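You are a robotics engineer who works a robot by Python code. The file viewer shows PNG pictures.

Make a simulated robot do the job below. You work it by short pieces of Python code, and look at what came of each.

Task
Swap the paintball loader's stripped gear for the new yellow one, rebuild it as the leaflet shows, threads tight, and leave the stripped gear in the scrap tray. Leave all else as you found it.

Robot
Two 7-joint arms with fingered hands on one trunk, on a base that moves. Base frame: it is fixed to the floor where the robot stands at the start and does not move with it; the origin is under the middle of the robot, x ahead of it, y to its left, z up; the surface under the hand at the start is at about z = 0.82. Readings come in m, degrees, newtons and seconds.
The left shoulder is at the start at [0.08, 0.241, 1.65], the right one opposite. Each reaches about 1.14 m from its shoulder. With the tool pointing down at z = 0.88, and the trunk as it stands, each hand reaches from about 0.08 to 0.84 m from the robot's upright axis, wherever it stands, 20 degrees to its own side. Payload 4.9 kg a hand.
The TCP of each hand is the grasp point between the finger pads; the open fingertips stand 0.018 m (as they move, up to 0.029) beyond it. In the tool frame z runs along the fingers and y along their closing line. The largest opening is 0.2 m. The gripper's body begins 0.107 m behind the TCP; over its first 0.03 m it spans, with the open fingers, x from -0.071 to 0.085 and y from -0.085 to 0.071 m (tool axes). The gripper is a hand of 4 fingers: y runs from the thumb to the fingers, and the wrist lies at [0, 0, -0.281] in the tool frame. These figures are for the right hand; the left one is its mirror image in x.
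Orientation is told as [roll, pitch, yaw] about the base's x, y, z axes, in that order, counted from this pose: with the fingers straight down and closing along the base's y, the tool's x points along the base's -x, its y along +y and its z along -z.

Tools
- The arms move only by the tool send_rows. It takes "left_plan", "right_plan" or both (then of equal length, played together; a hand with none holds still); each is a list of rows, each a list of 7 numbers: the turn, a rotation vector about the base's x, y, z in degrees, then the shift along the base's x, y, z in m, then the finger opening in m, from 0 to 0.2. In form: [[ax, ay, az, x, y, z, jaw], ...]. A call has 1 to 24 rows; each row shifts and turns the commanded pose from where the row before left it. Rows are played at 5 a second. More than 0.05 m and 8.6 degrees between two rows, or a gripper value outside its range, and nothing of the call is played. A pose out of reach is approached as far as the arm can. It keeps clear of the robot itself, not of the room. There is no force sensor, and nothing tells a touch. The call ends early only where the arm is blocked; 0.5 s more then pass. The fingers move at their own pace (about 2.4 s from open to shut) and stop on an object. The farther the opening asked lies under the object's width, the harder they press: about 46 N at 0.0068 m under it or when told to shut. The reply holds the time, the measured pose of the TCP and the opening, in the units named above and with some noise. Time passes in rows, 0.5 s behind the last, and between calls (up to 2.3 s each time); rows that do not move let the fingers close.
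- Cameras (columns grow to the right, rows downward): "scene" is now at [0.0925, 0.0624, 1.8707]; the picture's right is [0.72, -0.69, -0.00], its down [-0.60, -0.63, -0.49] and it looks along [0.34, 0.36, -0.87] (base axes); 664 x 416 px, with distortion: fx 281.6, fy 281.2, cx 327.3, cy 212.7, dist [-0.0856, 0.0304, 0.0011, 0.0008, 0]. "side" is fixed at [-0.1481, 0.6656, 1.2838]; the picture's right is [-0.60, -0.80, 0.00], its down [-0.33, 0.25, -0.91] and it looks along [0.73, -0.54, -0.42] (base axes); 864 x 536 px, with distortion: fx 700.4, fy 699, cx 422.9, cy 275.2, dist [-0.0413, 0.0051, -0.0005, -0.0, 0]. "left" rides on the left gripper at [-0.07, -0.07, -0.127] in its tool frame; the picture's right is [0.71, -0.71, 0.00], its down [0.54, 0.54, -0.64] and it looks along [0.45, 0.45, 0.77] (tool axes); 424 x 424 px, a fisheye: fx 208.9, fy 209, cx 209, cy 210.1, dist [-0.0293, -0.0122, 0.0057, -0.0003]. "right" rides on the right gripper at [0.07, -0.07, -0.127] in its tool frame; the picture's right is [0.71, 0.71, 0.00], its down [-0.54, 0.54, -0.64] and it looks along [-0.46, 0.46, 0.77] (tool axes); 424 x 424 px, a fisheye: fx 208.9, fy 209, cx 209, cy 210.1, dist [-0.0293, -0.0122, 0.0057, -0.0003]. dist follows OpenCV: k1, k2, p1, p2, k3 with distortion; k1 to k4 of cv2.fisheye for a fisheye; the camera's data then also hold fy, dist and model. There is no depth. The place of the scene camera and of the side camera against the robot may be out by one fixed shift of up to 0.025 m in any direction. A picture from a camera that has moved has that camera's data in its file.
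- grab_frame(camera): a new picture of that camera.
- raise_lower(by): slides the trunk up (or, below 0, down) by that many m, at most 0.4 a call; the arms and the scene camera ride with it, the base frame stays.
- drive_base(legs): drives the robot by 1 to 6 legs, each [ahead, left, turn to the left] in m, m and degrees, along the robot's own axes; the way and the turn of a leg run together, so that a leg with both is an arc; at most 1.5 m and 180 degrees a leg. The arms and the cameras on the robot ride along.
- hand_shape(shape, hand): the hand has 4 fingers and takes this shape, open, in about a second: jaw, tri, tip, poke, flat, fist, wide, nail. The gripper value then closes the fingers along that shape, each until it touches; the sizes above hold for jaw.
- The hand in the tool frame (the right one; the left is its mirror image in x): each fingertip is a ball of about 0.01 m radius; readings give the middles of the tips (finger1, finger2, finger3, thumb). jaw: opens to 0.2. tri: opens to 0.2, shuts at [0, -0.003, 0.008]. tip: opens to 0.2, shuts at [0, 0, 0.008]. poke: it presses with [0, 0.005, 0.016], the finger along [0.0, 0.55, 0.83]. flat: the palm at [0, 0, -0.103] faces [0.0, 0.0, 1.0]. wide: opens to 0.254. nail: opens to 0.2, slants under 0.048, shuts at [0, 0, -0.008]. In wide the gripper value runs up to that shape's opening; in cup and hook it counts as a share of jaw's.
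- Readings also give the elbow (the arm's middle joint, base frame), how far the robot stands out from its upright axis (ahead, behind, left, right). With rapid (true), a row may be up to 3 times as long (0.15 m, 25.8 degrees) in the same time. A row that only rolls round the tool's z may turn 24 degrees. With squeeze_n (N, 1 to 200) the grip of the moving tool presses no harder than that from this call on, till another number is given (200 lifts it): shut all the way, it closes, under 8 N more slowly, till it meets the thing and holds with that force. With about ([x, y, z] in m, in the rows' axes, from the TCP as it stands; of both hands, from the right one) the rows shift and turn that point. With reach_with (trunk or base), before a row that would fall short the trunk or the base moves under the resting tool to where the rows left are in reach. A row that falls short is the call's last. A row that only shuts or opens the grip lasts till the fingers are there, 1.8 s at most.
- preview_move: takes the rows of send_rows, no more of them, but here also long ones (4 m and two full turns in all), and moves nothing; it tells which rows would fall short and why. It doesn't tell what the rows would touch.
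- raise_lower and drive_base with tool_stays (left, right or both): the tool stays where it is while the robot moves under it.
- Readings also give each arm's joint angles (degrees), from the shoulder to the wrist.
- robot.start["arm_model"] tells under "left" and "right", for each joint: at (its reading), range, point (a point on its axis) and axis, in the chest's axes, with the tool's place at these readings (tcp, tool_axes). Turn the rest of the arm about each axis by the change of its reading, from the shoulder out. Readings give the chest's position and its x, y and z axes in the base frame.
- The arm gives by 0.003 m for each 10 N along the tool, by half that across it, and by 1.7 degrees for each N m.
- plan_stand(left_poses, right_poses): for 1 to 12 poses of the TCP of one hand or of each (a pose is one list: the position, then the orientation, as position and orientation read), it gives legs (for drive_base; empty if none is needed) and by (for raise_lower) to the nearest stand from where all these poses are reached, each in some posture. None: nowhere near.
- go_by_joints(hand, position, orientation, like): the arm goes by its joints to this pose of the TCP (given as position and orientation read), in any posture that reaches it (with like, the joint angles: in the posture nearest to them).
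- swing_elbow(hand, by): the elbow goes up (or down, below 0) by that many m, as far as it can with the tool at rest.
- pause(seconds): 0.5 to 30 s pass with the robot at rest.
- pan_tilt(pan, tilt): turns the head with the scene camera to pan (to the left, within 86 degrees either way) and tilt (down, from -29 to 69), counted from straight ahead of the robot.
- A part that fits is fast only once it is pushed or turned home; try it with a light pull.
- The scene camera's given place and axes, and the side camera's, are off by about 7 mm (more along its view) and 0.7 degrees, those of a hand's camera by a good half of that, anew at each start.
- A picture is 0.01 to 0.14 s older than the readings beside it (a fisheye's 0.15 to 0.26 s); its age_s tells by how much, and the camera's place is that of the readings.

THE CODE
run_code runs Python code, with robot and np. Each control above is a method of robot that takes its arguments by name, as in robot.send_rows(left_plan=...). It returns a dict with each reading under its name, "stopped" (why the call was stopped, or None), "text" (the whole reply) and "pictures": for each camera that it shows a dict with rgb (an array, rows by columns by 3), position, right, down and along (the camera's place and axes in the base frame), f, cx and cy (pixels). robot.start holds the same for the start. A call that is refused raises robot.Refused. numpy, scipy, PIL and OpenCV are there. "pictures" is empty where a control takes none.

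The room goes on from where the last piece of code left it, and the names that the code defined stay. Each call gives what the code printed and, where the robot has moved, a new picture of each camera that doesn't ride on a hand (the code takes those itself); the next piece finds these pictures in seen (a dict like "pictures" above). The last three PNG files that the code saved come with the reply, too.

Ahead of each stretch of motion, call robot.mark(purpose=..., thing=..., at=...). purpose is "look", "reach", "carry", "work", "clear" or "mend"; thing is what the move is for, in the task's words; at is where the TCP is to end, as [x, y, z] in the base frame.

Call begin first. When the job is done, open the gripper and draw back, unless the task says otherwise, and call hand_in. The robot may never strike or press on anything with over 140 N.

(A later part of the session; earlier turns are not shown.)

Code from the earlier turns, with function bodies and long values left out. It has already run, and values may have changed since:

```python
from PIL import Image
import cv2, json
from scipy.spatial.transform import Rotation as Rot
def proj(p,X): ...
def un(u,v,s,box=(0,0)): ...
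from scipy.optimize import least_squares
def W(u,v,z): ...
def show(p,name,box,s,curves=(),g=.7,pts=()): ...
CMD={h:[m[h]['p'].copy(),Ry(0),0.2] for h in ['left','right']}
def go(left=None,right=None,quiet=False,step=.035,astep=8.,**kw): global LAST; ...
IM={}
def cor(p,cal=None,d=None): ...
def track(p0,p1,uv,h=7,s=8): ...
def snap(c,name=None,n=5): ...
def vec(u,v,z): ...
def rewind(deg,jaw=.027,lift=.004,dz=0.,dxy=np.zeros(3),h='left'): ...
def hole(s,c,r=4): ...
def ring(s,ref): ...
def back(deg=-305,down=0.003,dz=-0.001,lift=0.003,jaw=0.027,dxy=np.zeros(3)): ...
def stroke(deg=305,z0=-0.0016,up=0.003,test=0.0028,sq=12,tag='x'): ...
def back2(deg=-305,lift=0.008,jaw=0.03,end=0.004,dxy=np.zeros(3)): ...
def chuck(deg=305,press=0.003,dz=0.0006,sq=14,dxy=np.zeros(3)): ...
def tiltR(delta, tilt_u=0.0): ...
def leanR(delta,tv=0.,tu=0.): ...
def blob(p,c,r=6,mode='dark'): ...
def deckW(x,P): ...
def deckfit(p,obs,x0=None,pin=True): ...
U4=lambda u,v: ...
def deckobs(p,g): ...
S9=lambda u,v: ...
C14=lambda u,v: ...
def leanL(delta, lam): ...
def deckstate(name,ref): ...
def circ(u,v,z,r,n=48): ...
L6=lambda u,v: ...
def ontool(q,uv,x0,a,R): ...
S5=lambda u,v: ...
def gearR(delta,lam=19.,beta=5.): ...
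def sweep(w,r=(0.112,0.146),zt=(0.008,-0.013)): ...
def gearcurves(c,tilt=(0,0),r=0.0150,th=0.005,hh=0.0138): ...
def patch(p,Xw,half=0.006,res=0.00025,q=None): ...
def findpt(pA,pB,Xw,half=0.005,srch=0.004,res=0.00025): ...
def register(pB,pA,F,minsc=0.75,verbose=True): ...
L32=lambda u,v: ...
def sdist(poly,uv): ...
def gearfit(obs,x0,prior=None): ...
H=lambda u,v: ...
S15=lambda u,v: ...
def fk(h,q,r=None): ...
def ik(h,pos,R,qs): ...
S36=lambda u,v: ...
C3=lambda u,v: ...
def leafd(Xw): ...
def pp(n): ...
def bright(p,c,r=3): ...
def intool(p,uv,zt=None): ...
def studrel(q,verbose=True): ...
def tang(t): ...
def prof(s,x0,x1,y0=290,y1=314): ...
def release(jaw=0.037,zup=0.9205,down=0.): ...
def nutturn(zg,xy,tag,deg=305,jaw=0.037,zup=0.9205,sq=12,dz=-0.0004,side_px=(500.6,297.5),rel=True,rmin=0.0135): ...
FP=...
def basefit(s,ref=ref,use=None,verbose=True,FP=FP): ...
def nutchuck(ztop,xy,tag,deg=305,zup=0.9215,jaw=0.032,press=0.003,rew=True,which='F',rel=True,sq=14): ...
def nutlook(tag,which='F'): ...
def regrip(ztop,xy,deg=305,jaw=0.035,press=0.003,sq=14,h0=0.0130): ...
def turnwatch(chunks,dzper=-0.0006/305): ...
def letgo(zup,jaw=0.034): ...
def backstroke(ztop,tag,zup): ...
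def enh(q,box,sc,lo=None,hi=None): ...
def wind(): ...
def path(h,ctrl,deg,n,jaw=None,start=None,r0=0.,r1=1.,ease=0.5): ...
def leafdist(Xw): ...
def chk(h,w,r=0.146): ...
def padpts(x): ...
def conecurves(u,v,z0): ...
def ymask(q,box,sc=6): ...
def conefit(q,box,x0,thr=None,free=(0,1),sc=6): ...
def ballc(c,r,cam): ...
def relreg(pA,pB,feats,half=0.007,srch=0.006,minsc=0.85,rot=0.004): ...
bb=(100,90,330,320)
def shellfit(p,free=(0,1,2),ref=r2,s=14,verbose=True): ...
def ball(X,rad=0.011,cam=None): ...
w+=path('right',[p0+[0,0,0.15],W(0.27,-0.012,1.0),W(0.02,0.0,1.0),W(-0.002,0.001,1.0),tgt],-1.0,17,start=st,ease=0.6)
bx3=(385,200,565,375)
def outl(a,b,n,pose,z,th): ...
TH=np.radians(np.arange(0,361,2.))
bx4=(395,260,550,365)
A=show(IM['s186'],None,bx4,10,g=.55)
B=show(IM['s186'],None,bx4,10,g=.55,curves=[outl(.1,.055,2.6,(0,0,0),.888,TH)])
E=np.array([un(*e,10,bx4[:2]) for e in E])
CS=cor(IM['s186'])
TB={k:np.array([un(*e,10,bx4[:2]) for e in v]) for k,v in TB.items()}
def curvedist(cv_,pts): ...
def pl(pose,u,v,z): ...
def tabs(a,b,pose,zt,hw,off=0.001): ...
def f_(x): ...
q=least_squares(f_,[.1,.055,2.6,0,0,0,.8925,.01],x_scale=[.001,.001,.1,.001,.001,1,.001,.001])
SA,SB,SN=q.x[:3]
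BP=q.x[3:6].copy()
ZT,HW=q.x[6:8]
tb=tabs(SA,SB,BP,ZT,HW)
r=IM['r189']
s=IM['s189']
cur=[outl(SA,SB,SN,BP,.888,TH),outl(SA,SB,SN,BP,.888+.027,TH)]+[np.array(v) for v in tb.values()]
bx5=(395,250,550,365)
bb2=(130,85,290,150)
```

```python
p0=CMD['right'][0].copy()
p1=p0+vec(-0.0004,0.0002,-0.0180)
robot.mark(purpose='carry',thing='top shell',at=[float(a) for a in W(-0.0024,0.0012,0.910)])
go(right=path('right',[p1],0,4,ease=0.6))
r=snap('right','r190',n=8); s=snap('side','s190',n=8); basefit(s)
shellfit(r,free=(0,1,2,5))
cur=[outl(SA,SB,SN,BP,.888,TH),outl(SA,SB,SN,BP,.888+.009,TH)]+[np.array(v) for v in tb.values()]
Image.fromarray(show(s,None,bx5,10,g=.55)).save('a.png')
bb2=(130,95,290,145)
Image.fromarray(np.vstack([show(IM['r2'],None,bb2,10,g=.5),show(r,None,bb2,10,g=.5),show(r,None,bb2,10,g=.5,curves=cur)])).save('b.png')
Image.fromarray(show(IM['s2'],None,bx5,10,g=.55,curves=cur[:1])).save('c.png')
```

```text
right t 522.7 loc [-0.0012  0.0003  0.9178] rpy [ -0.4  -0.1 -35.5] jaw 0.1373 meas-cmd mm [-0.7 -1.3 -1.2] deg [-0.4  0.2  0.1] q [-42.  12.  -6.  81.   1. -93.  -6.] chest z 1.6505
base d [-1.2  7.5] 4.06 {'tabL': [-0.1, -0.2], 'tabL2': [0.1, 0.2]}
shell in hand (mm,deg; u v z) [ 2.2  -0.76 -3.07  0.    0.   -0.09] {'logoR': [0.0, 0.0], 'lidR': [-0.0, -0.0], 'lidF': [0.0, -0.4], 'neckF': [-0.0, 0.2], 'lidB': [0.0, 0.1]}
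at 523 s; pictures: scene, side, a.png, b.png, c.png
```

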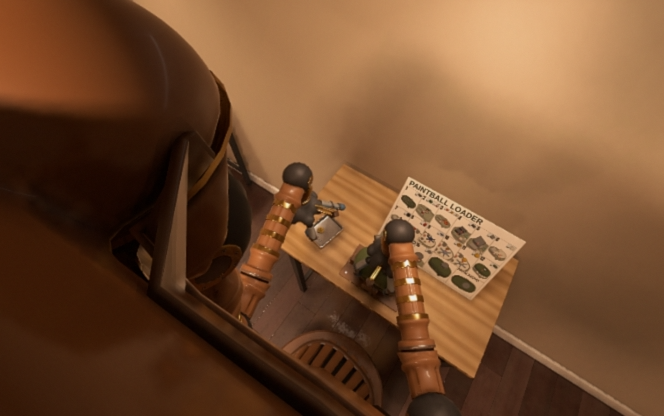

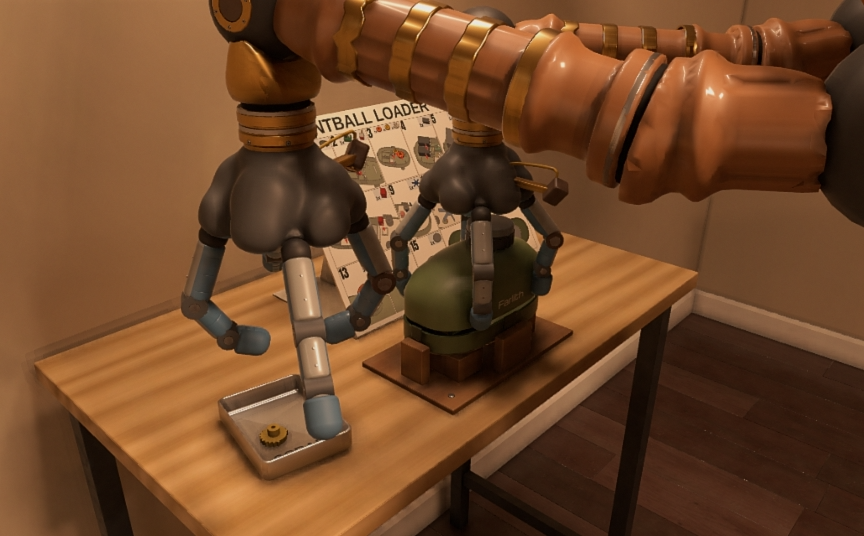

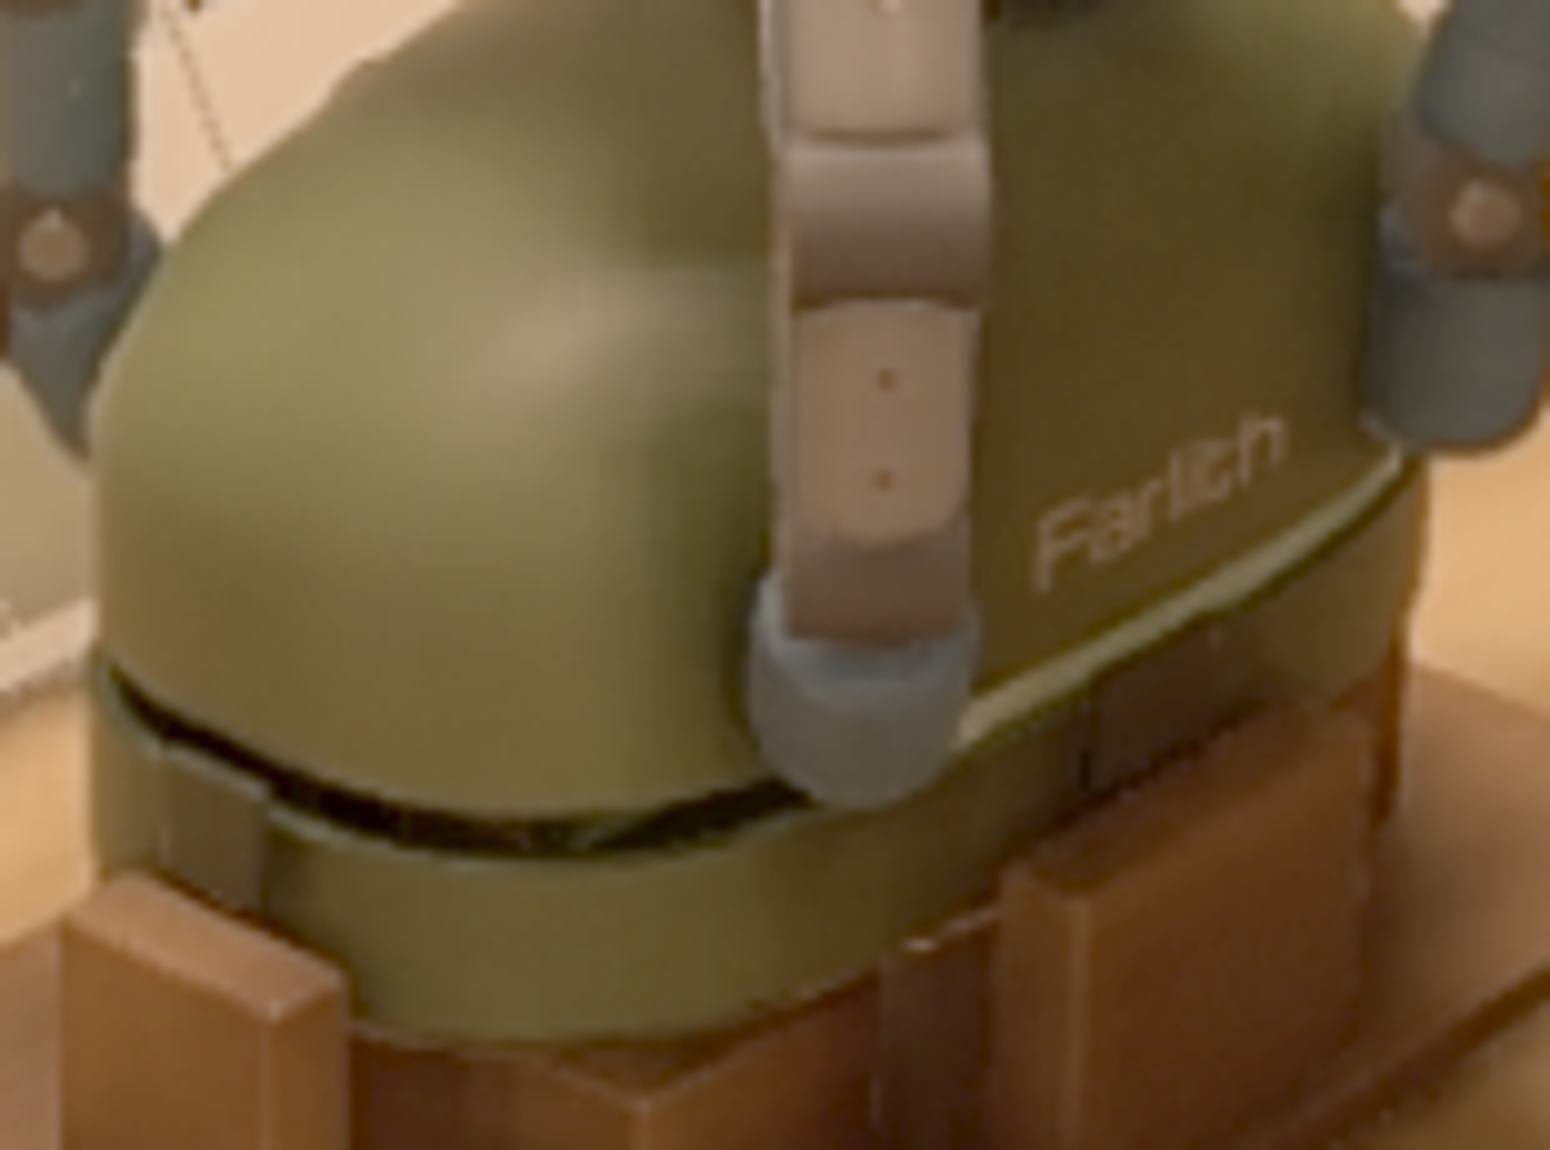

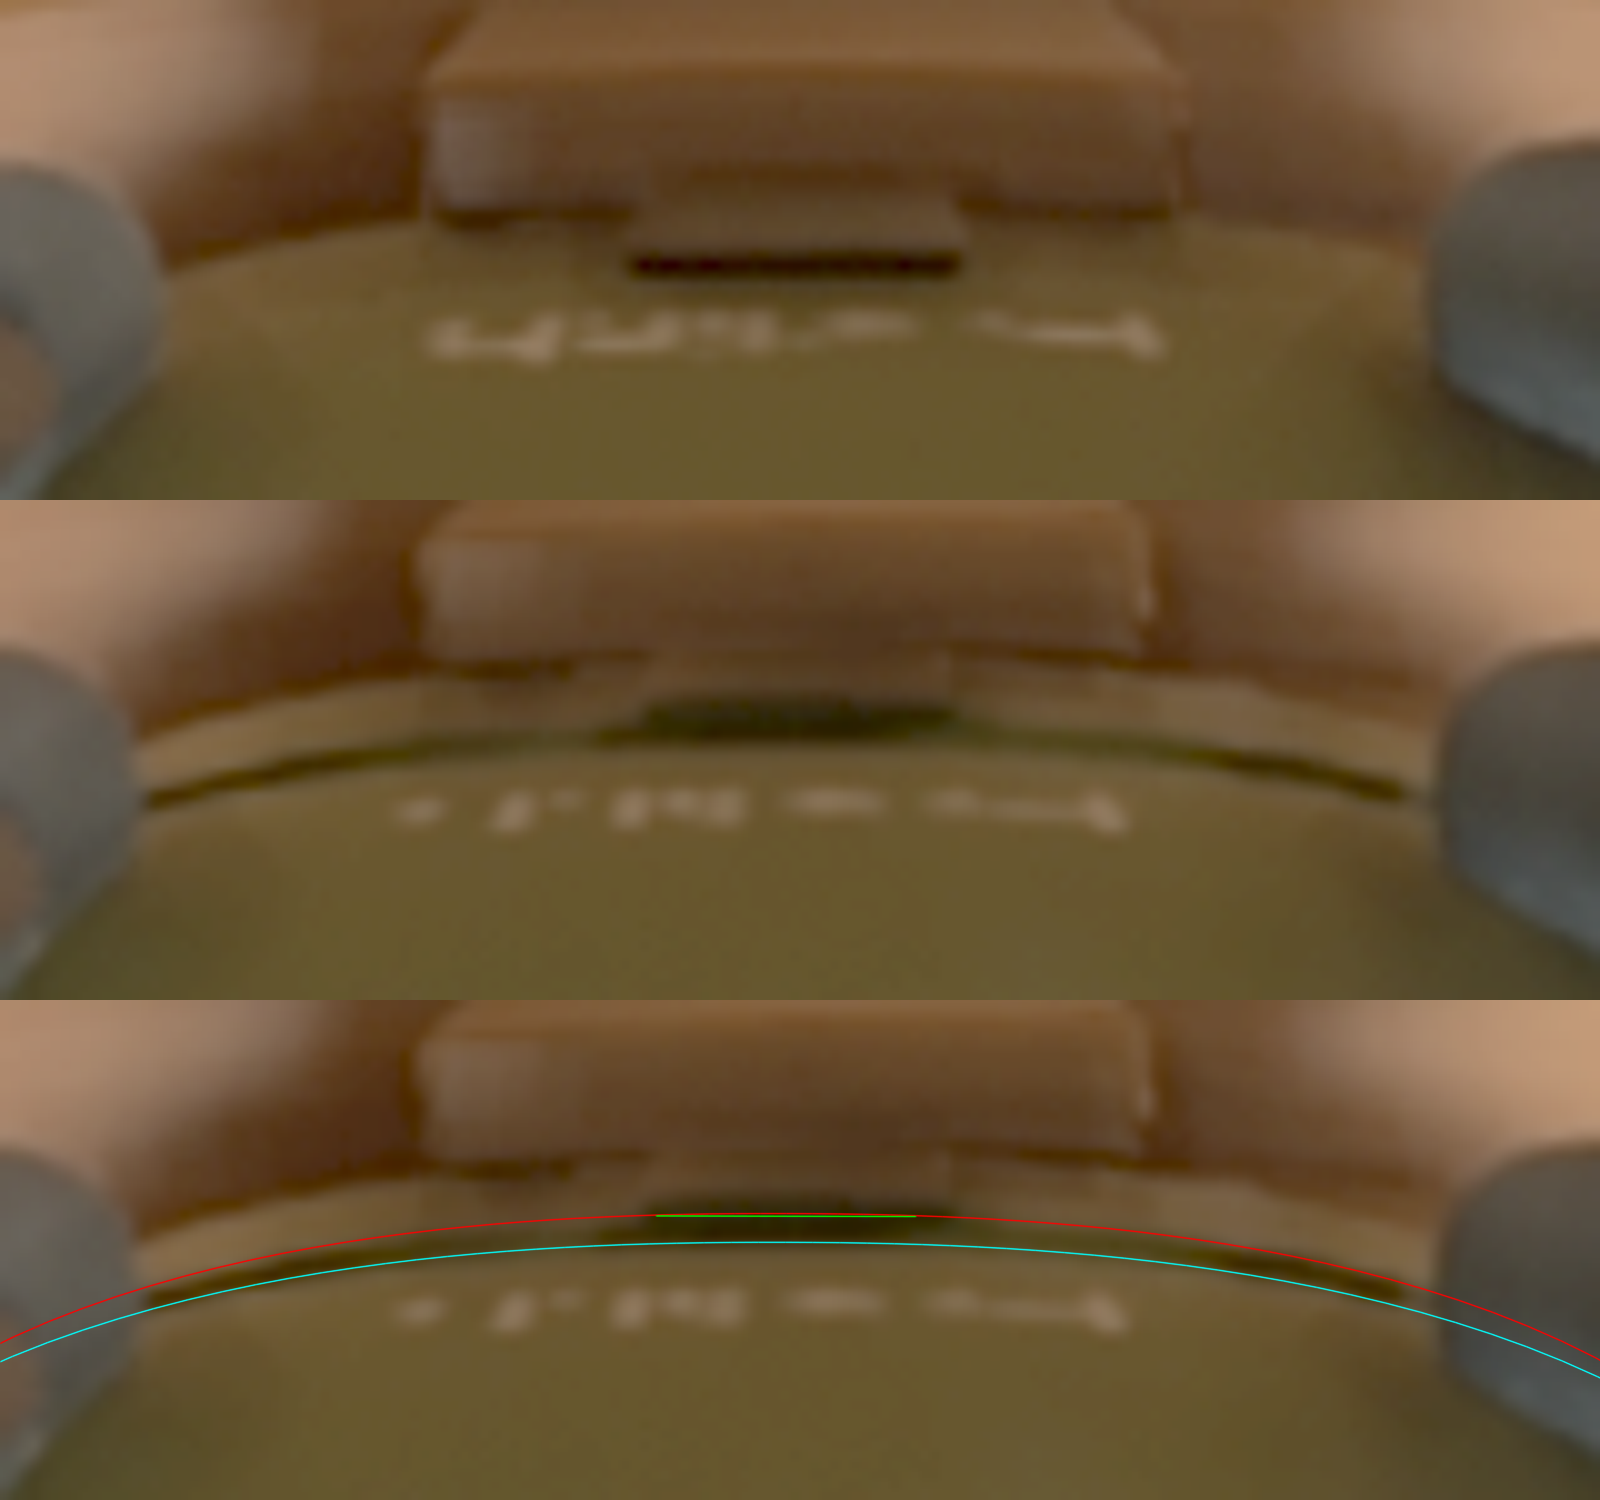

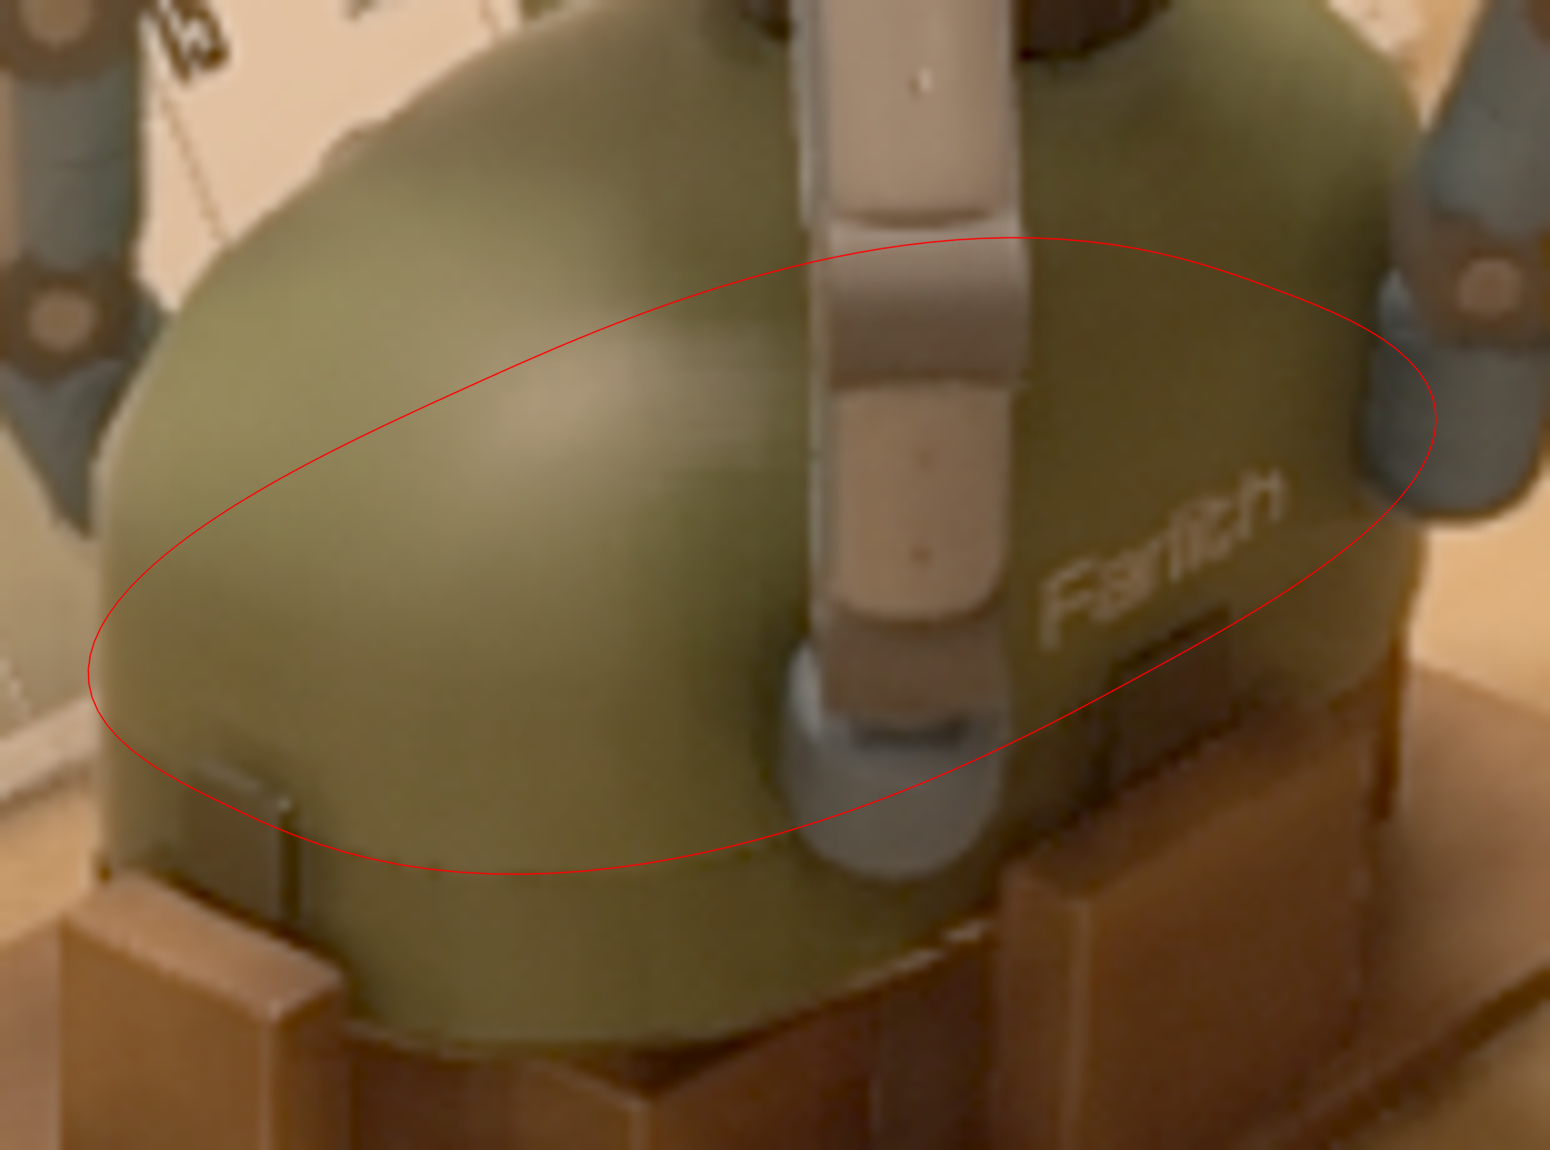

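```python
def enh(p,box,s):
    a=np.log(p['rgb'][box[1]:box[3],box[0]:box[2]].astype(np.float32)+8); lo,hi=np.percentile(a,[1,97],axis=(0,1)); a=np.clip((a-lo)/(hi-lo),0,1)*255
    return cv2.resize(a,None,fx=s[0],fy=s[1],interpolation=cv2.INTER_CUBIC).clip(0,255).astype(np.uint8)
bb3=(140,102,278,134)
Image.fromarray(np.vstack([enh(IM[k],bb3,(12,14)) for k in ['r2','r189','r190']])).save('a.png')
np.set_printoptions(linewidth=220)
for k in ['r189','r190']:
    g=IM[k]['rgb'].astype(float).mean(2)
    print(k)
    for x0 in [147,153,160,170,180,235,245,255,262,268]:
        print(x0,g[108:130,x0-1:x0+2].mean(1).round(0).astype(int))
```

```text
r189
147 [38 35 32 29 28 26 24 30 42 48 46 38 26 18 16 27 43 47 40 34 31 28]
153 [19 18 17 17 18 25 37 42 42 38 30 21 18 23 44 51 44 35 31 29 28 27]
160 [15 14 13 18 32 36 36 34 26 20 17 16 30 44 47 41 34 32 32 31 31 30]
170 [ 9 14 27 33 34 32 29 25 21 18 26 44 52 49 37 32 35 43 45 37 31 30]
180 [14 20 22 24 27 27 25 22 18 24 46 58 55 41 31 31 38 47 52 49 34 29]
235 [19 23 25 28 30 29 26 25 18 14 36 53 50 38 33 33 34 39 42 36 30 28]
245 [21 26 31 33 32 31 27 25 24 16  6  2  6 22 35 36 33 32 32 30 30 29]
255 [20 20 23 31 36 36 35 32 26 25 23 11  3  5 16 27 31 29 29 28 28 27]
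262 [22 22 23 26 29 36 40 40 37 32 27 26 20  9  6 14 28 30 26 25 23 23]
268 [30 25 24 26 30 30 33 41 43 43 40 33 31 28 14  5  9 20 27 26 24 21]
r190
147 [30 26 24 22 21 20 19 17 16 20 34 43 45 43 38 24 10 17 31 32 29 26]
153 [17 16 16 16 16 15 14 15 27 41 42 41 41 35 15 12 28 33 32 29 27 26]
160 [13 13 13 12 11 11 17 31 34 33 34 32 18  9 14 26 33 33 31 30 29 28]
170 [11 10  9  9 11 22 26 27 27 26 21 15 12 18 29 30 31 39 42 34 29 28]
180 [21 20 16  9  8 13 16 18 20 20 15 14 19 25 29 29 35 43 48 46 33 27]
235 [18 14 10 13 21 22 24 28 29 26 18 17 23 31 32 32 32 39 42 32 28 28]
245 [13 13 12 11 18 29 31 31 31 30 23 16 16 24 32 33 31 30 30 29 28 28]
255 [21 19 17 16 18 24 32 35 35 35 36 31 14  7 14 25 30 29 28 27 26 26]
262 [25 24 22 19 18 19 20 25 30 32 33 34 28 17 10 15 28 30 26 24 23 23]
268 [32 31 27 23 19 19 23 24 26 34 38 39 39 37 24 11 10 20 27 26 23 22]
at 523 s; pictures: a.png
```

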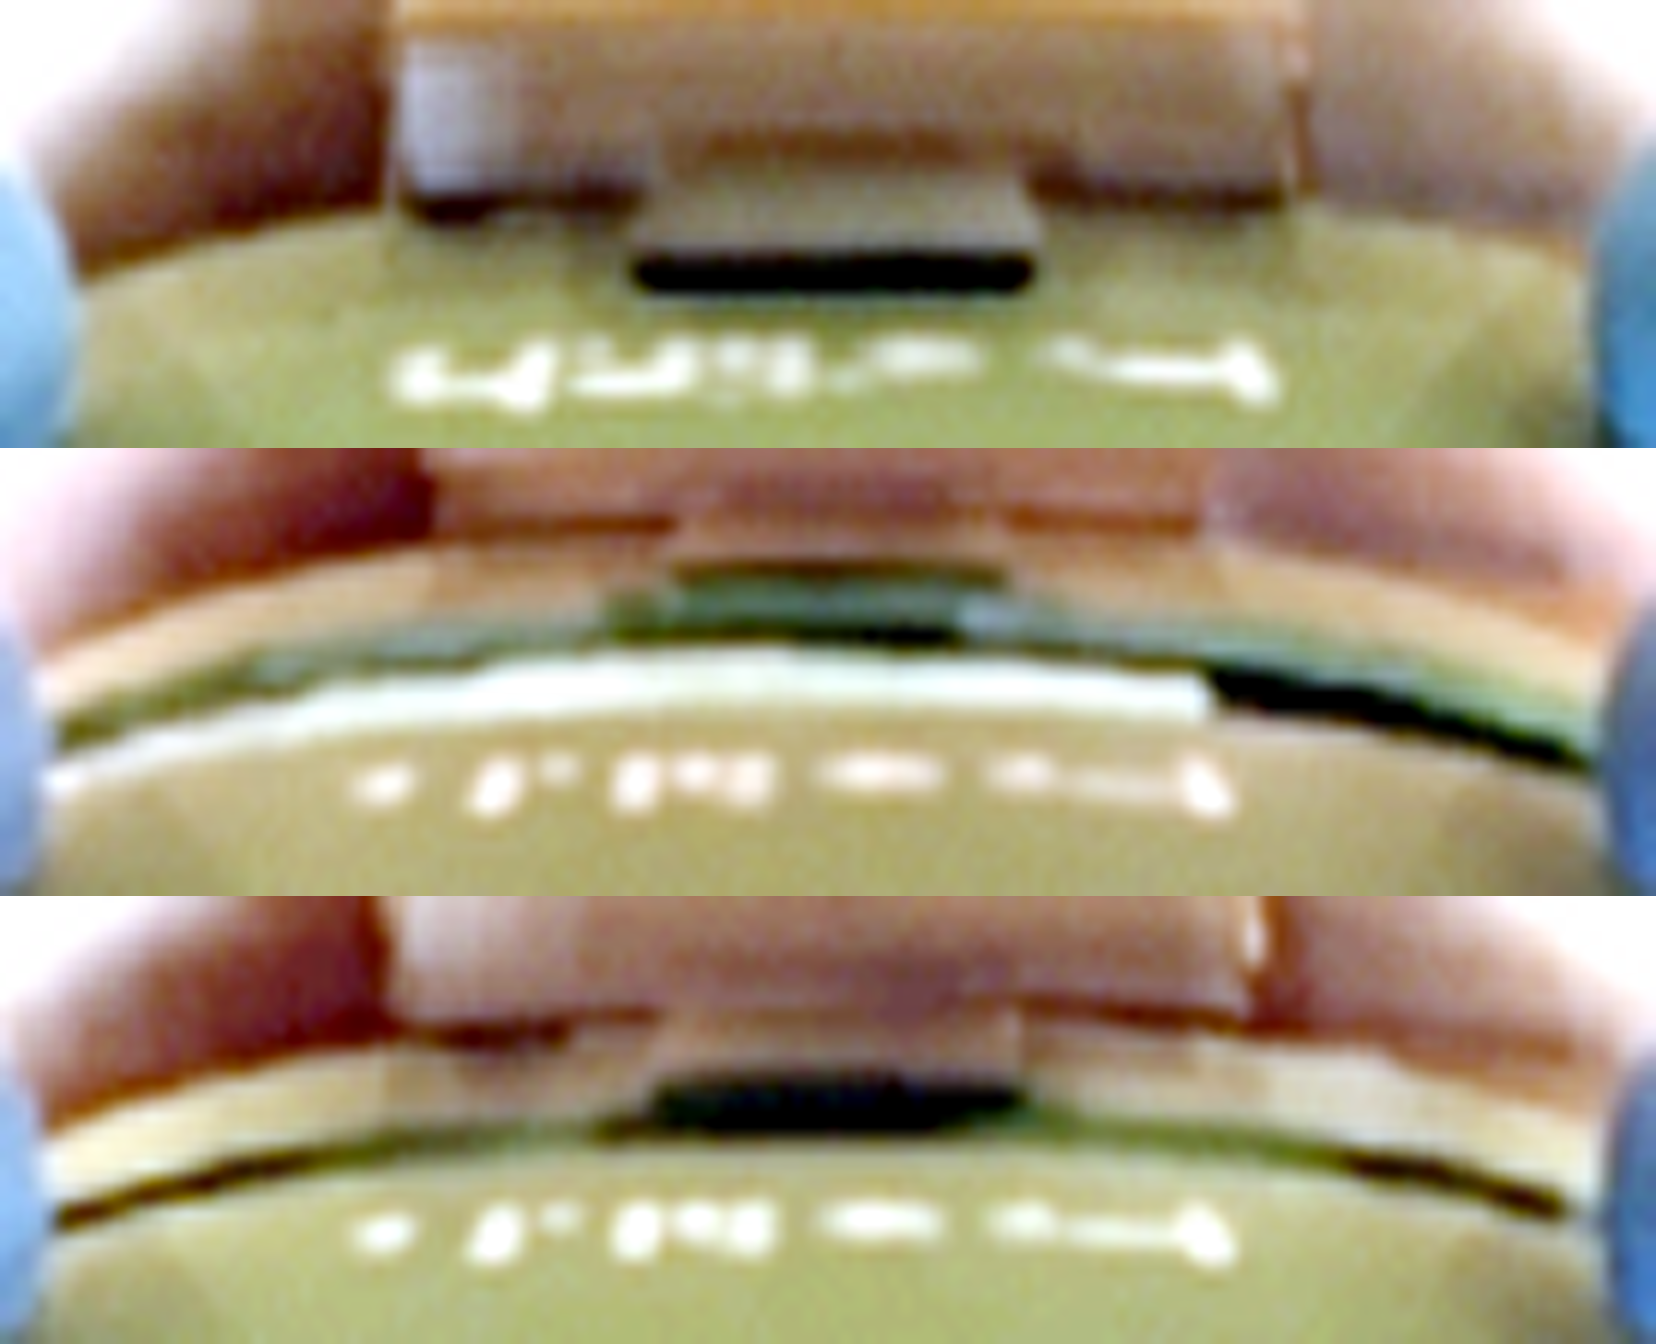

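```python
p0=CMD['right'][0].copy(); Rn=Rot.from_rotvec([0,0,-0.25],degrees=True).as_matrix()@CMD['right'][1]
go(right=[(p0+vec(-0.0022,-0.0006,-0.002),Rn,None,2)])
r=snap('right','r191',n=8); s=snap('side','s191',n=8)
Image.fromarray(show(s,None,bx5,10,g=.55)).save('a.png')
Image.fromarray(np.vstack([enh(IM[k],bb3,(12,14)) for k in ['r2','r190','r191']])).save('b.png')
g=r['rgb'].astype(float).mean(2)
for x0 in [147,153,160,170,180,235,245,255,262,268]:
    print(x0,g[108:130,x0-1:x0+2].mean(1).round(0).astype(int))
print(track(IM['s190'],s,(511,300),h=6,s=5),track(IM['s2'],s,(511,305),h=5,s=9))
```

```text
right t 523.6 loc [-0.0035 -0.0012  0.9172] rpy [  0.   -0.2 -36. ] jaw 0.1373 meas-cmd mm [-1.6 -1.5  0.2] deg [-0.1 -0.2 -0.2] q [-43.  12.  -6.  81.   1. -93.  -5.] chest z 1.6505
147 [30 26 23 21 20 19 17 15 14 15 23 35 40 39 37 32 21 18 30 31 28 25]
153 [17 16 15 15 14 14 12 12 16 28 36 36 36 34 27 16 26 32 31 28 26 25]
160 [12 12 12 11 10 10 11 20 29 31 31 31 30 20 15 24 32 31 30 29 28 28]
170 [28 26 24 21 17 14 17 21 22 22 23 20 13 15 28 29 30 37 40 33 29 28]
180 [22 21 21 17 10  9 14 15 18 20 20 12 13 23 27 28 34 42 47 44 31 27]
235 [18 19 16 11 14 21 22 23 27 28 26 14 19 29 31 30 32 41 44 32 27 27]
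245 [21 20 19 18 17 21 28 30 30 30 30 26 19 21 31 32 31 30 29 28 28 28]
255 [22 20 18 15 15 17 23 27 33 34 33 33 31 18 15 24 30 29 27 26 26 26]
262 [27 26 25 21 17 17 22 26 28 33 37 38 37 37 28 19 29 31 28 25 23 22]
268 [33 31 29 26 22 19 20 26 28 29 32 38 39 39 39 34 21 22 29 28 25 23]
([-1.0800000429153442, 1.9900000095367432], 0.93) ([-1.559999942779541, -3.740000009536743], 0.91)
at 524 s; pictures: scene, side, a.png, b.png
```

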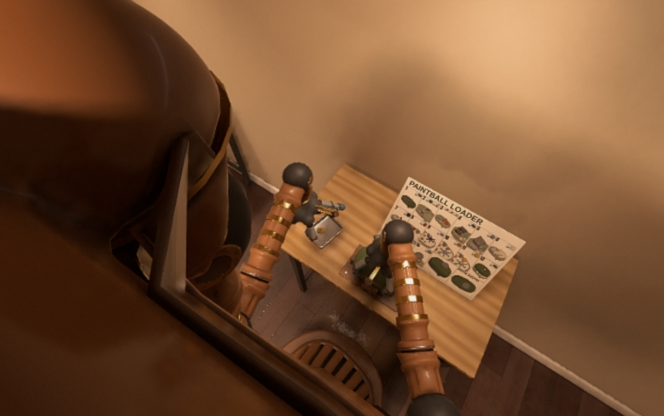

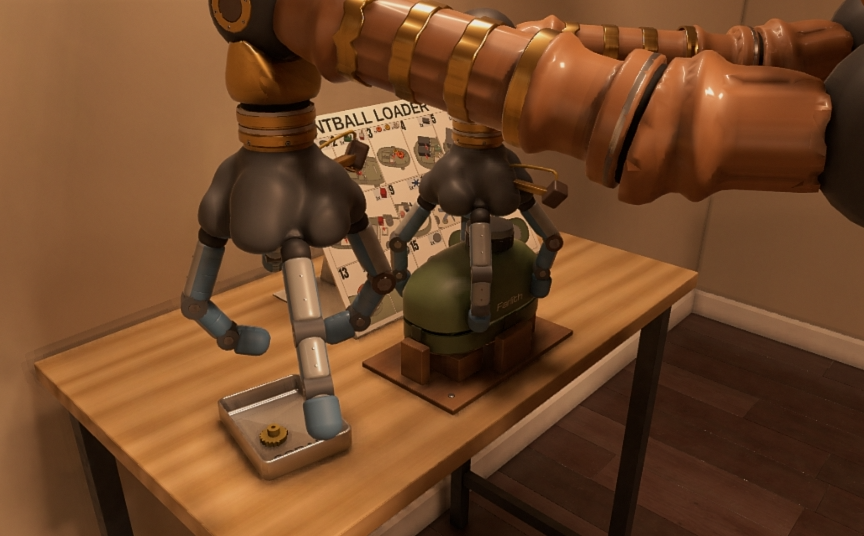

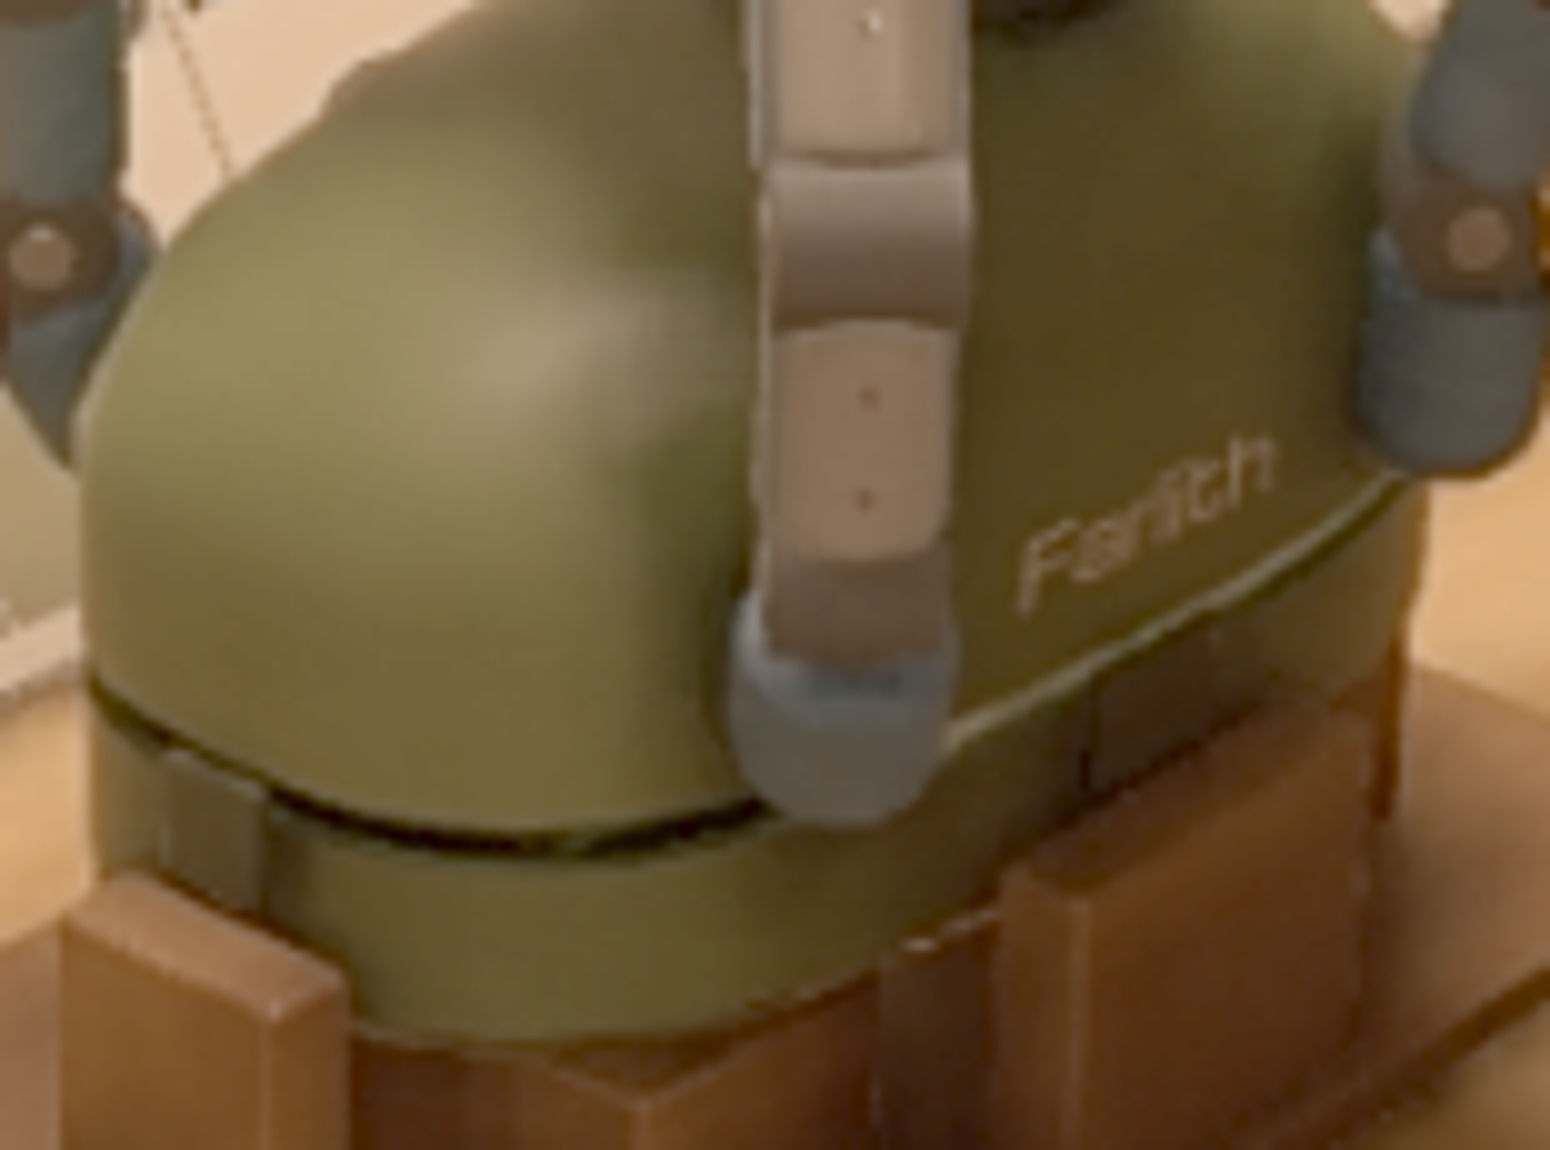

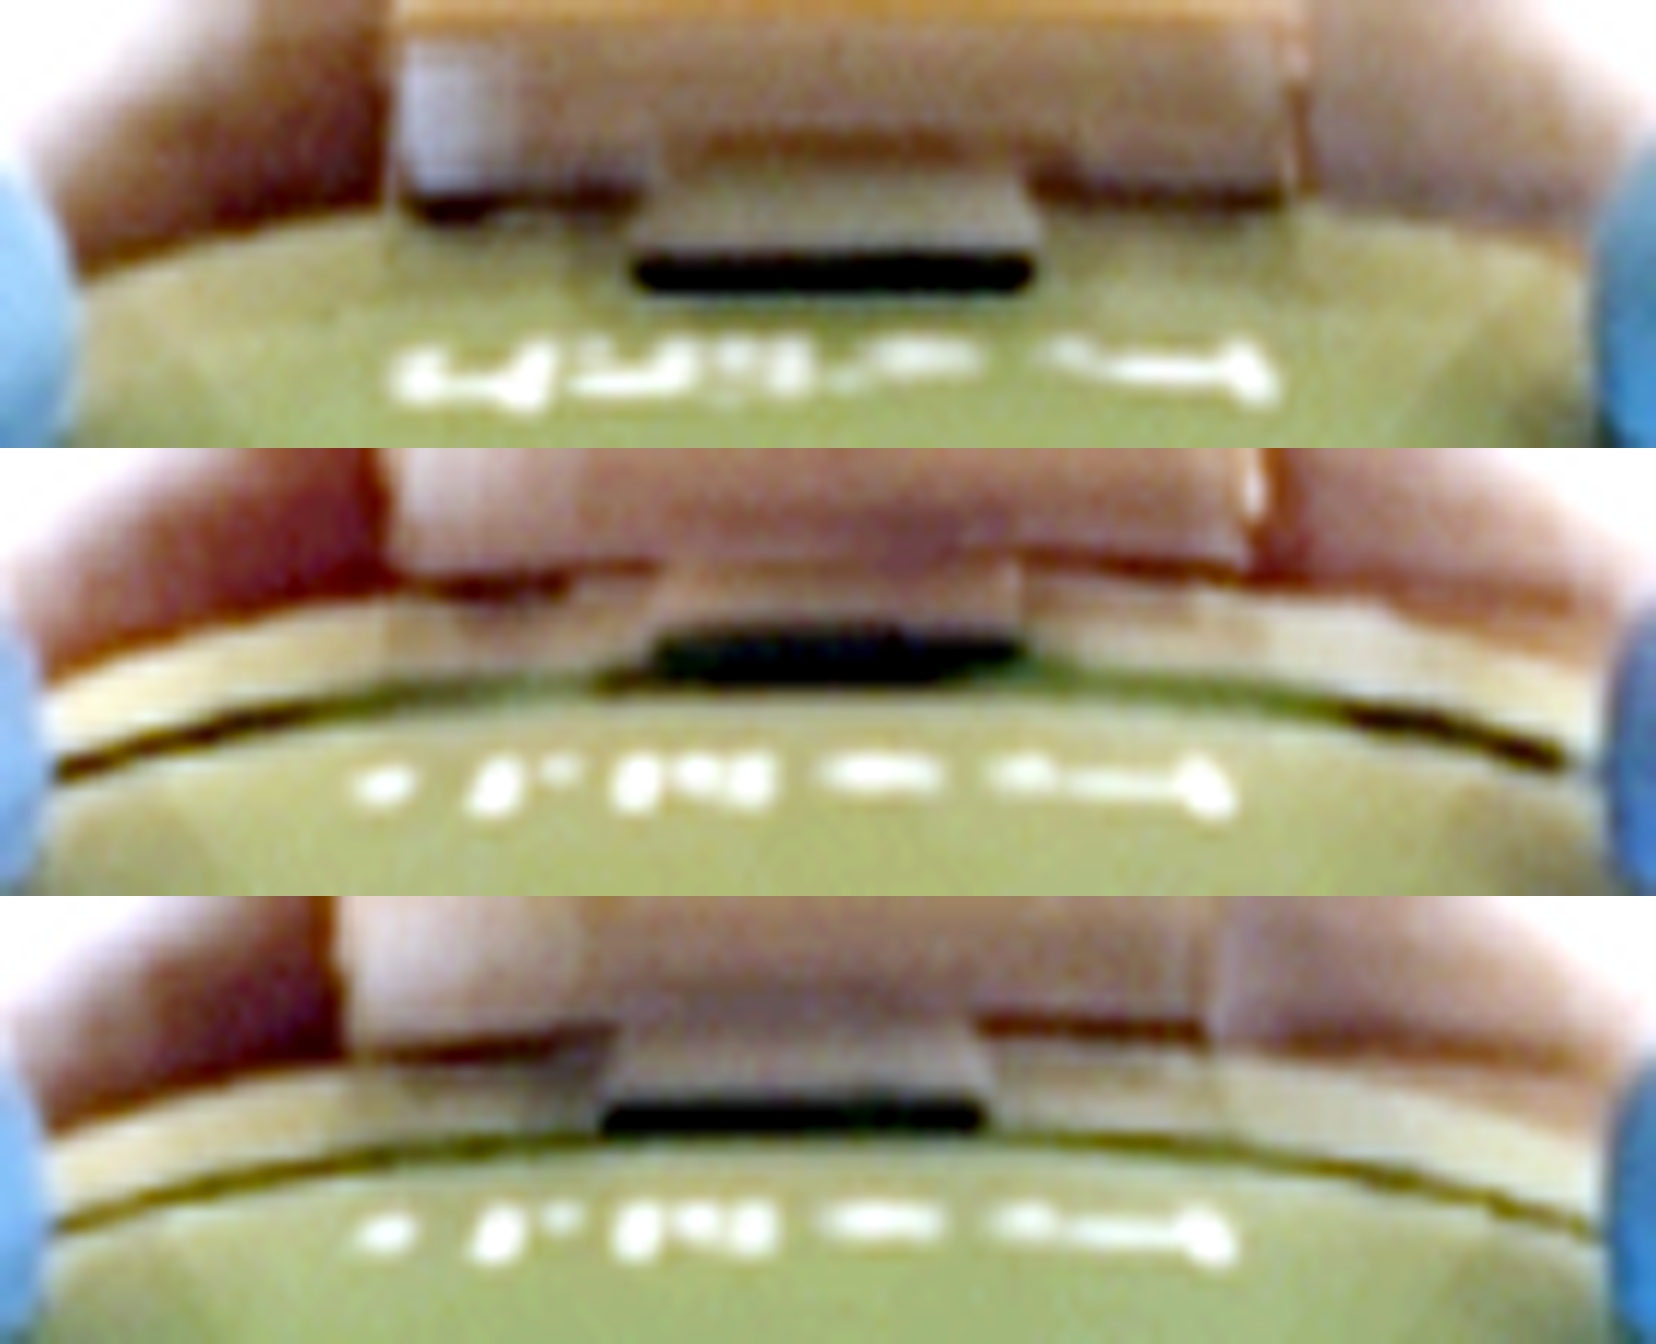

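```python
p0=CMD['right'][0].copy()
robot.mark(purpose='work',thing='top shell',at=[float(a) for a in p0+[0,0,-0.0055]])
go(right=[(p0+vec(0.0001,0.0001,-0.0045),None,None,3)])
r=snap('right','r192',n=8); s=snap('side','s192',n=8)
Image.fromarray(show(s,None,bx5,10,g=.55)).save('a.png')
Image.fromarray(np.vstack([enh(IM[k],bb3,(12,14)) for k in ['r2','r191','r192']])).save('b.png')
print(track(IM['s191'],s,(510,302),h=6,s=6),track(IM['s2'],s,(511,305),h=5,s=9))
shellfit(r,free=(0,1,2,5))
```

```text
right t 524.7 loc [-0.0027 -0.0007  0.9144] rpy [  0.2   0.3 -35.7] jaw 0.1373 meas-cmd mm [-1.  -2.   1.9] deg [0.3 0.1 0.1] q [-42.  12.  -6.  81.   2. -92.  -6.] chest z 1.6506
([-0.009999999776482582, 1.850000023841858], 0.97) ([-1.7999999523162842, -1.840000033378601], 0.91)
shell in hand (mm,deg; u v z) [ 2.45 -1.19 -2.56  0.    0.   -0.46] {'logoL': [0.0, 0.0], 'logoM': [0.2, 0.2], 'logoR': [-0.0, -0.3], 'lidR': [-0.1, -0.0], 'lidF': [0.0, -0.1], 'neckF': [-0.0, 0.1], 'lidB': [0.0, 0.0]}
at 525 s; pictures: scene, side, a.png, b.png
```

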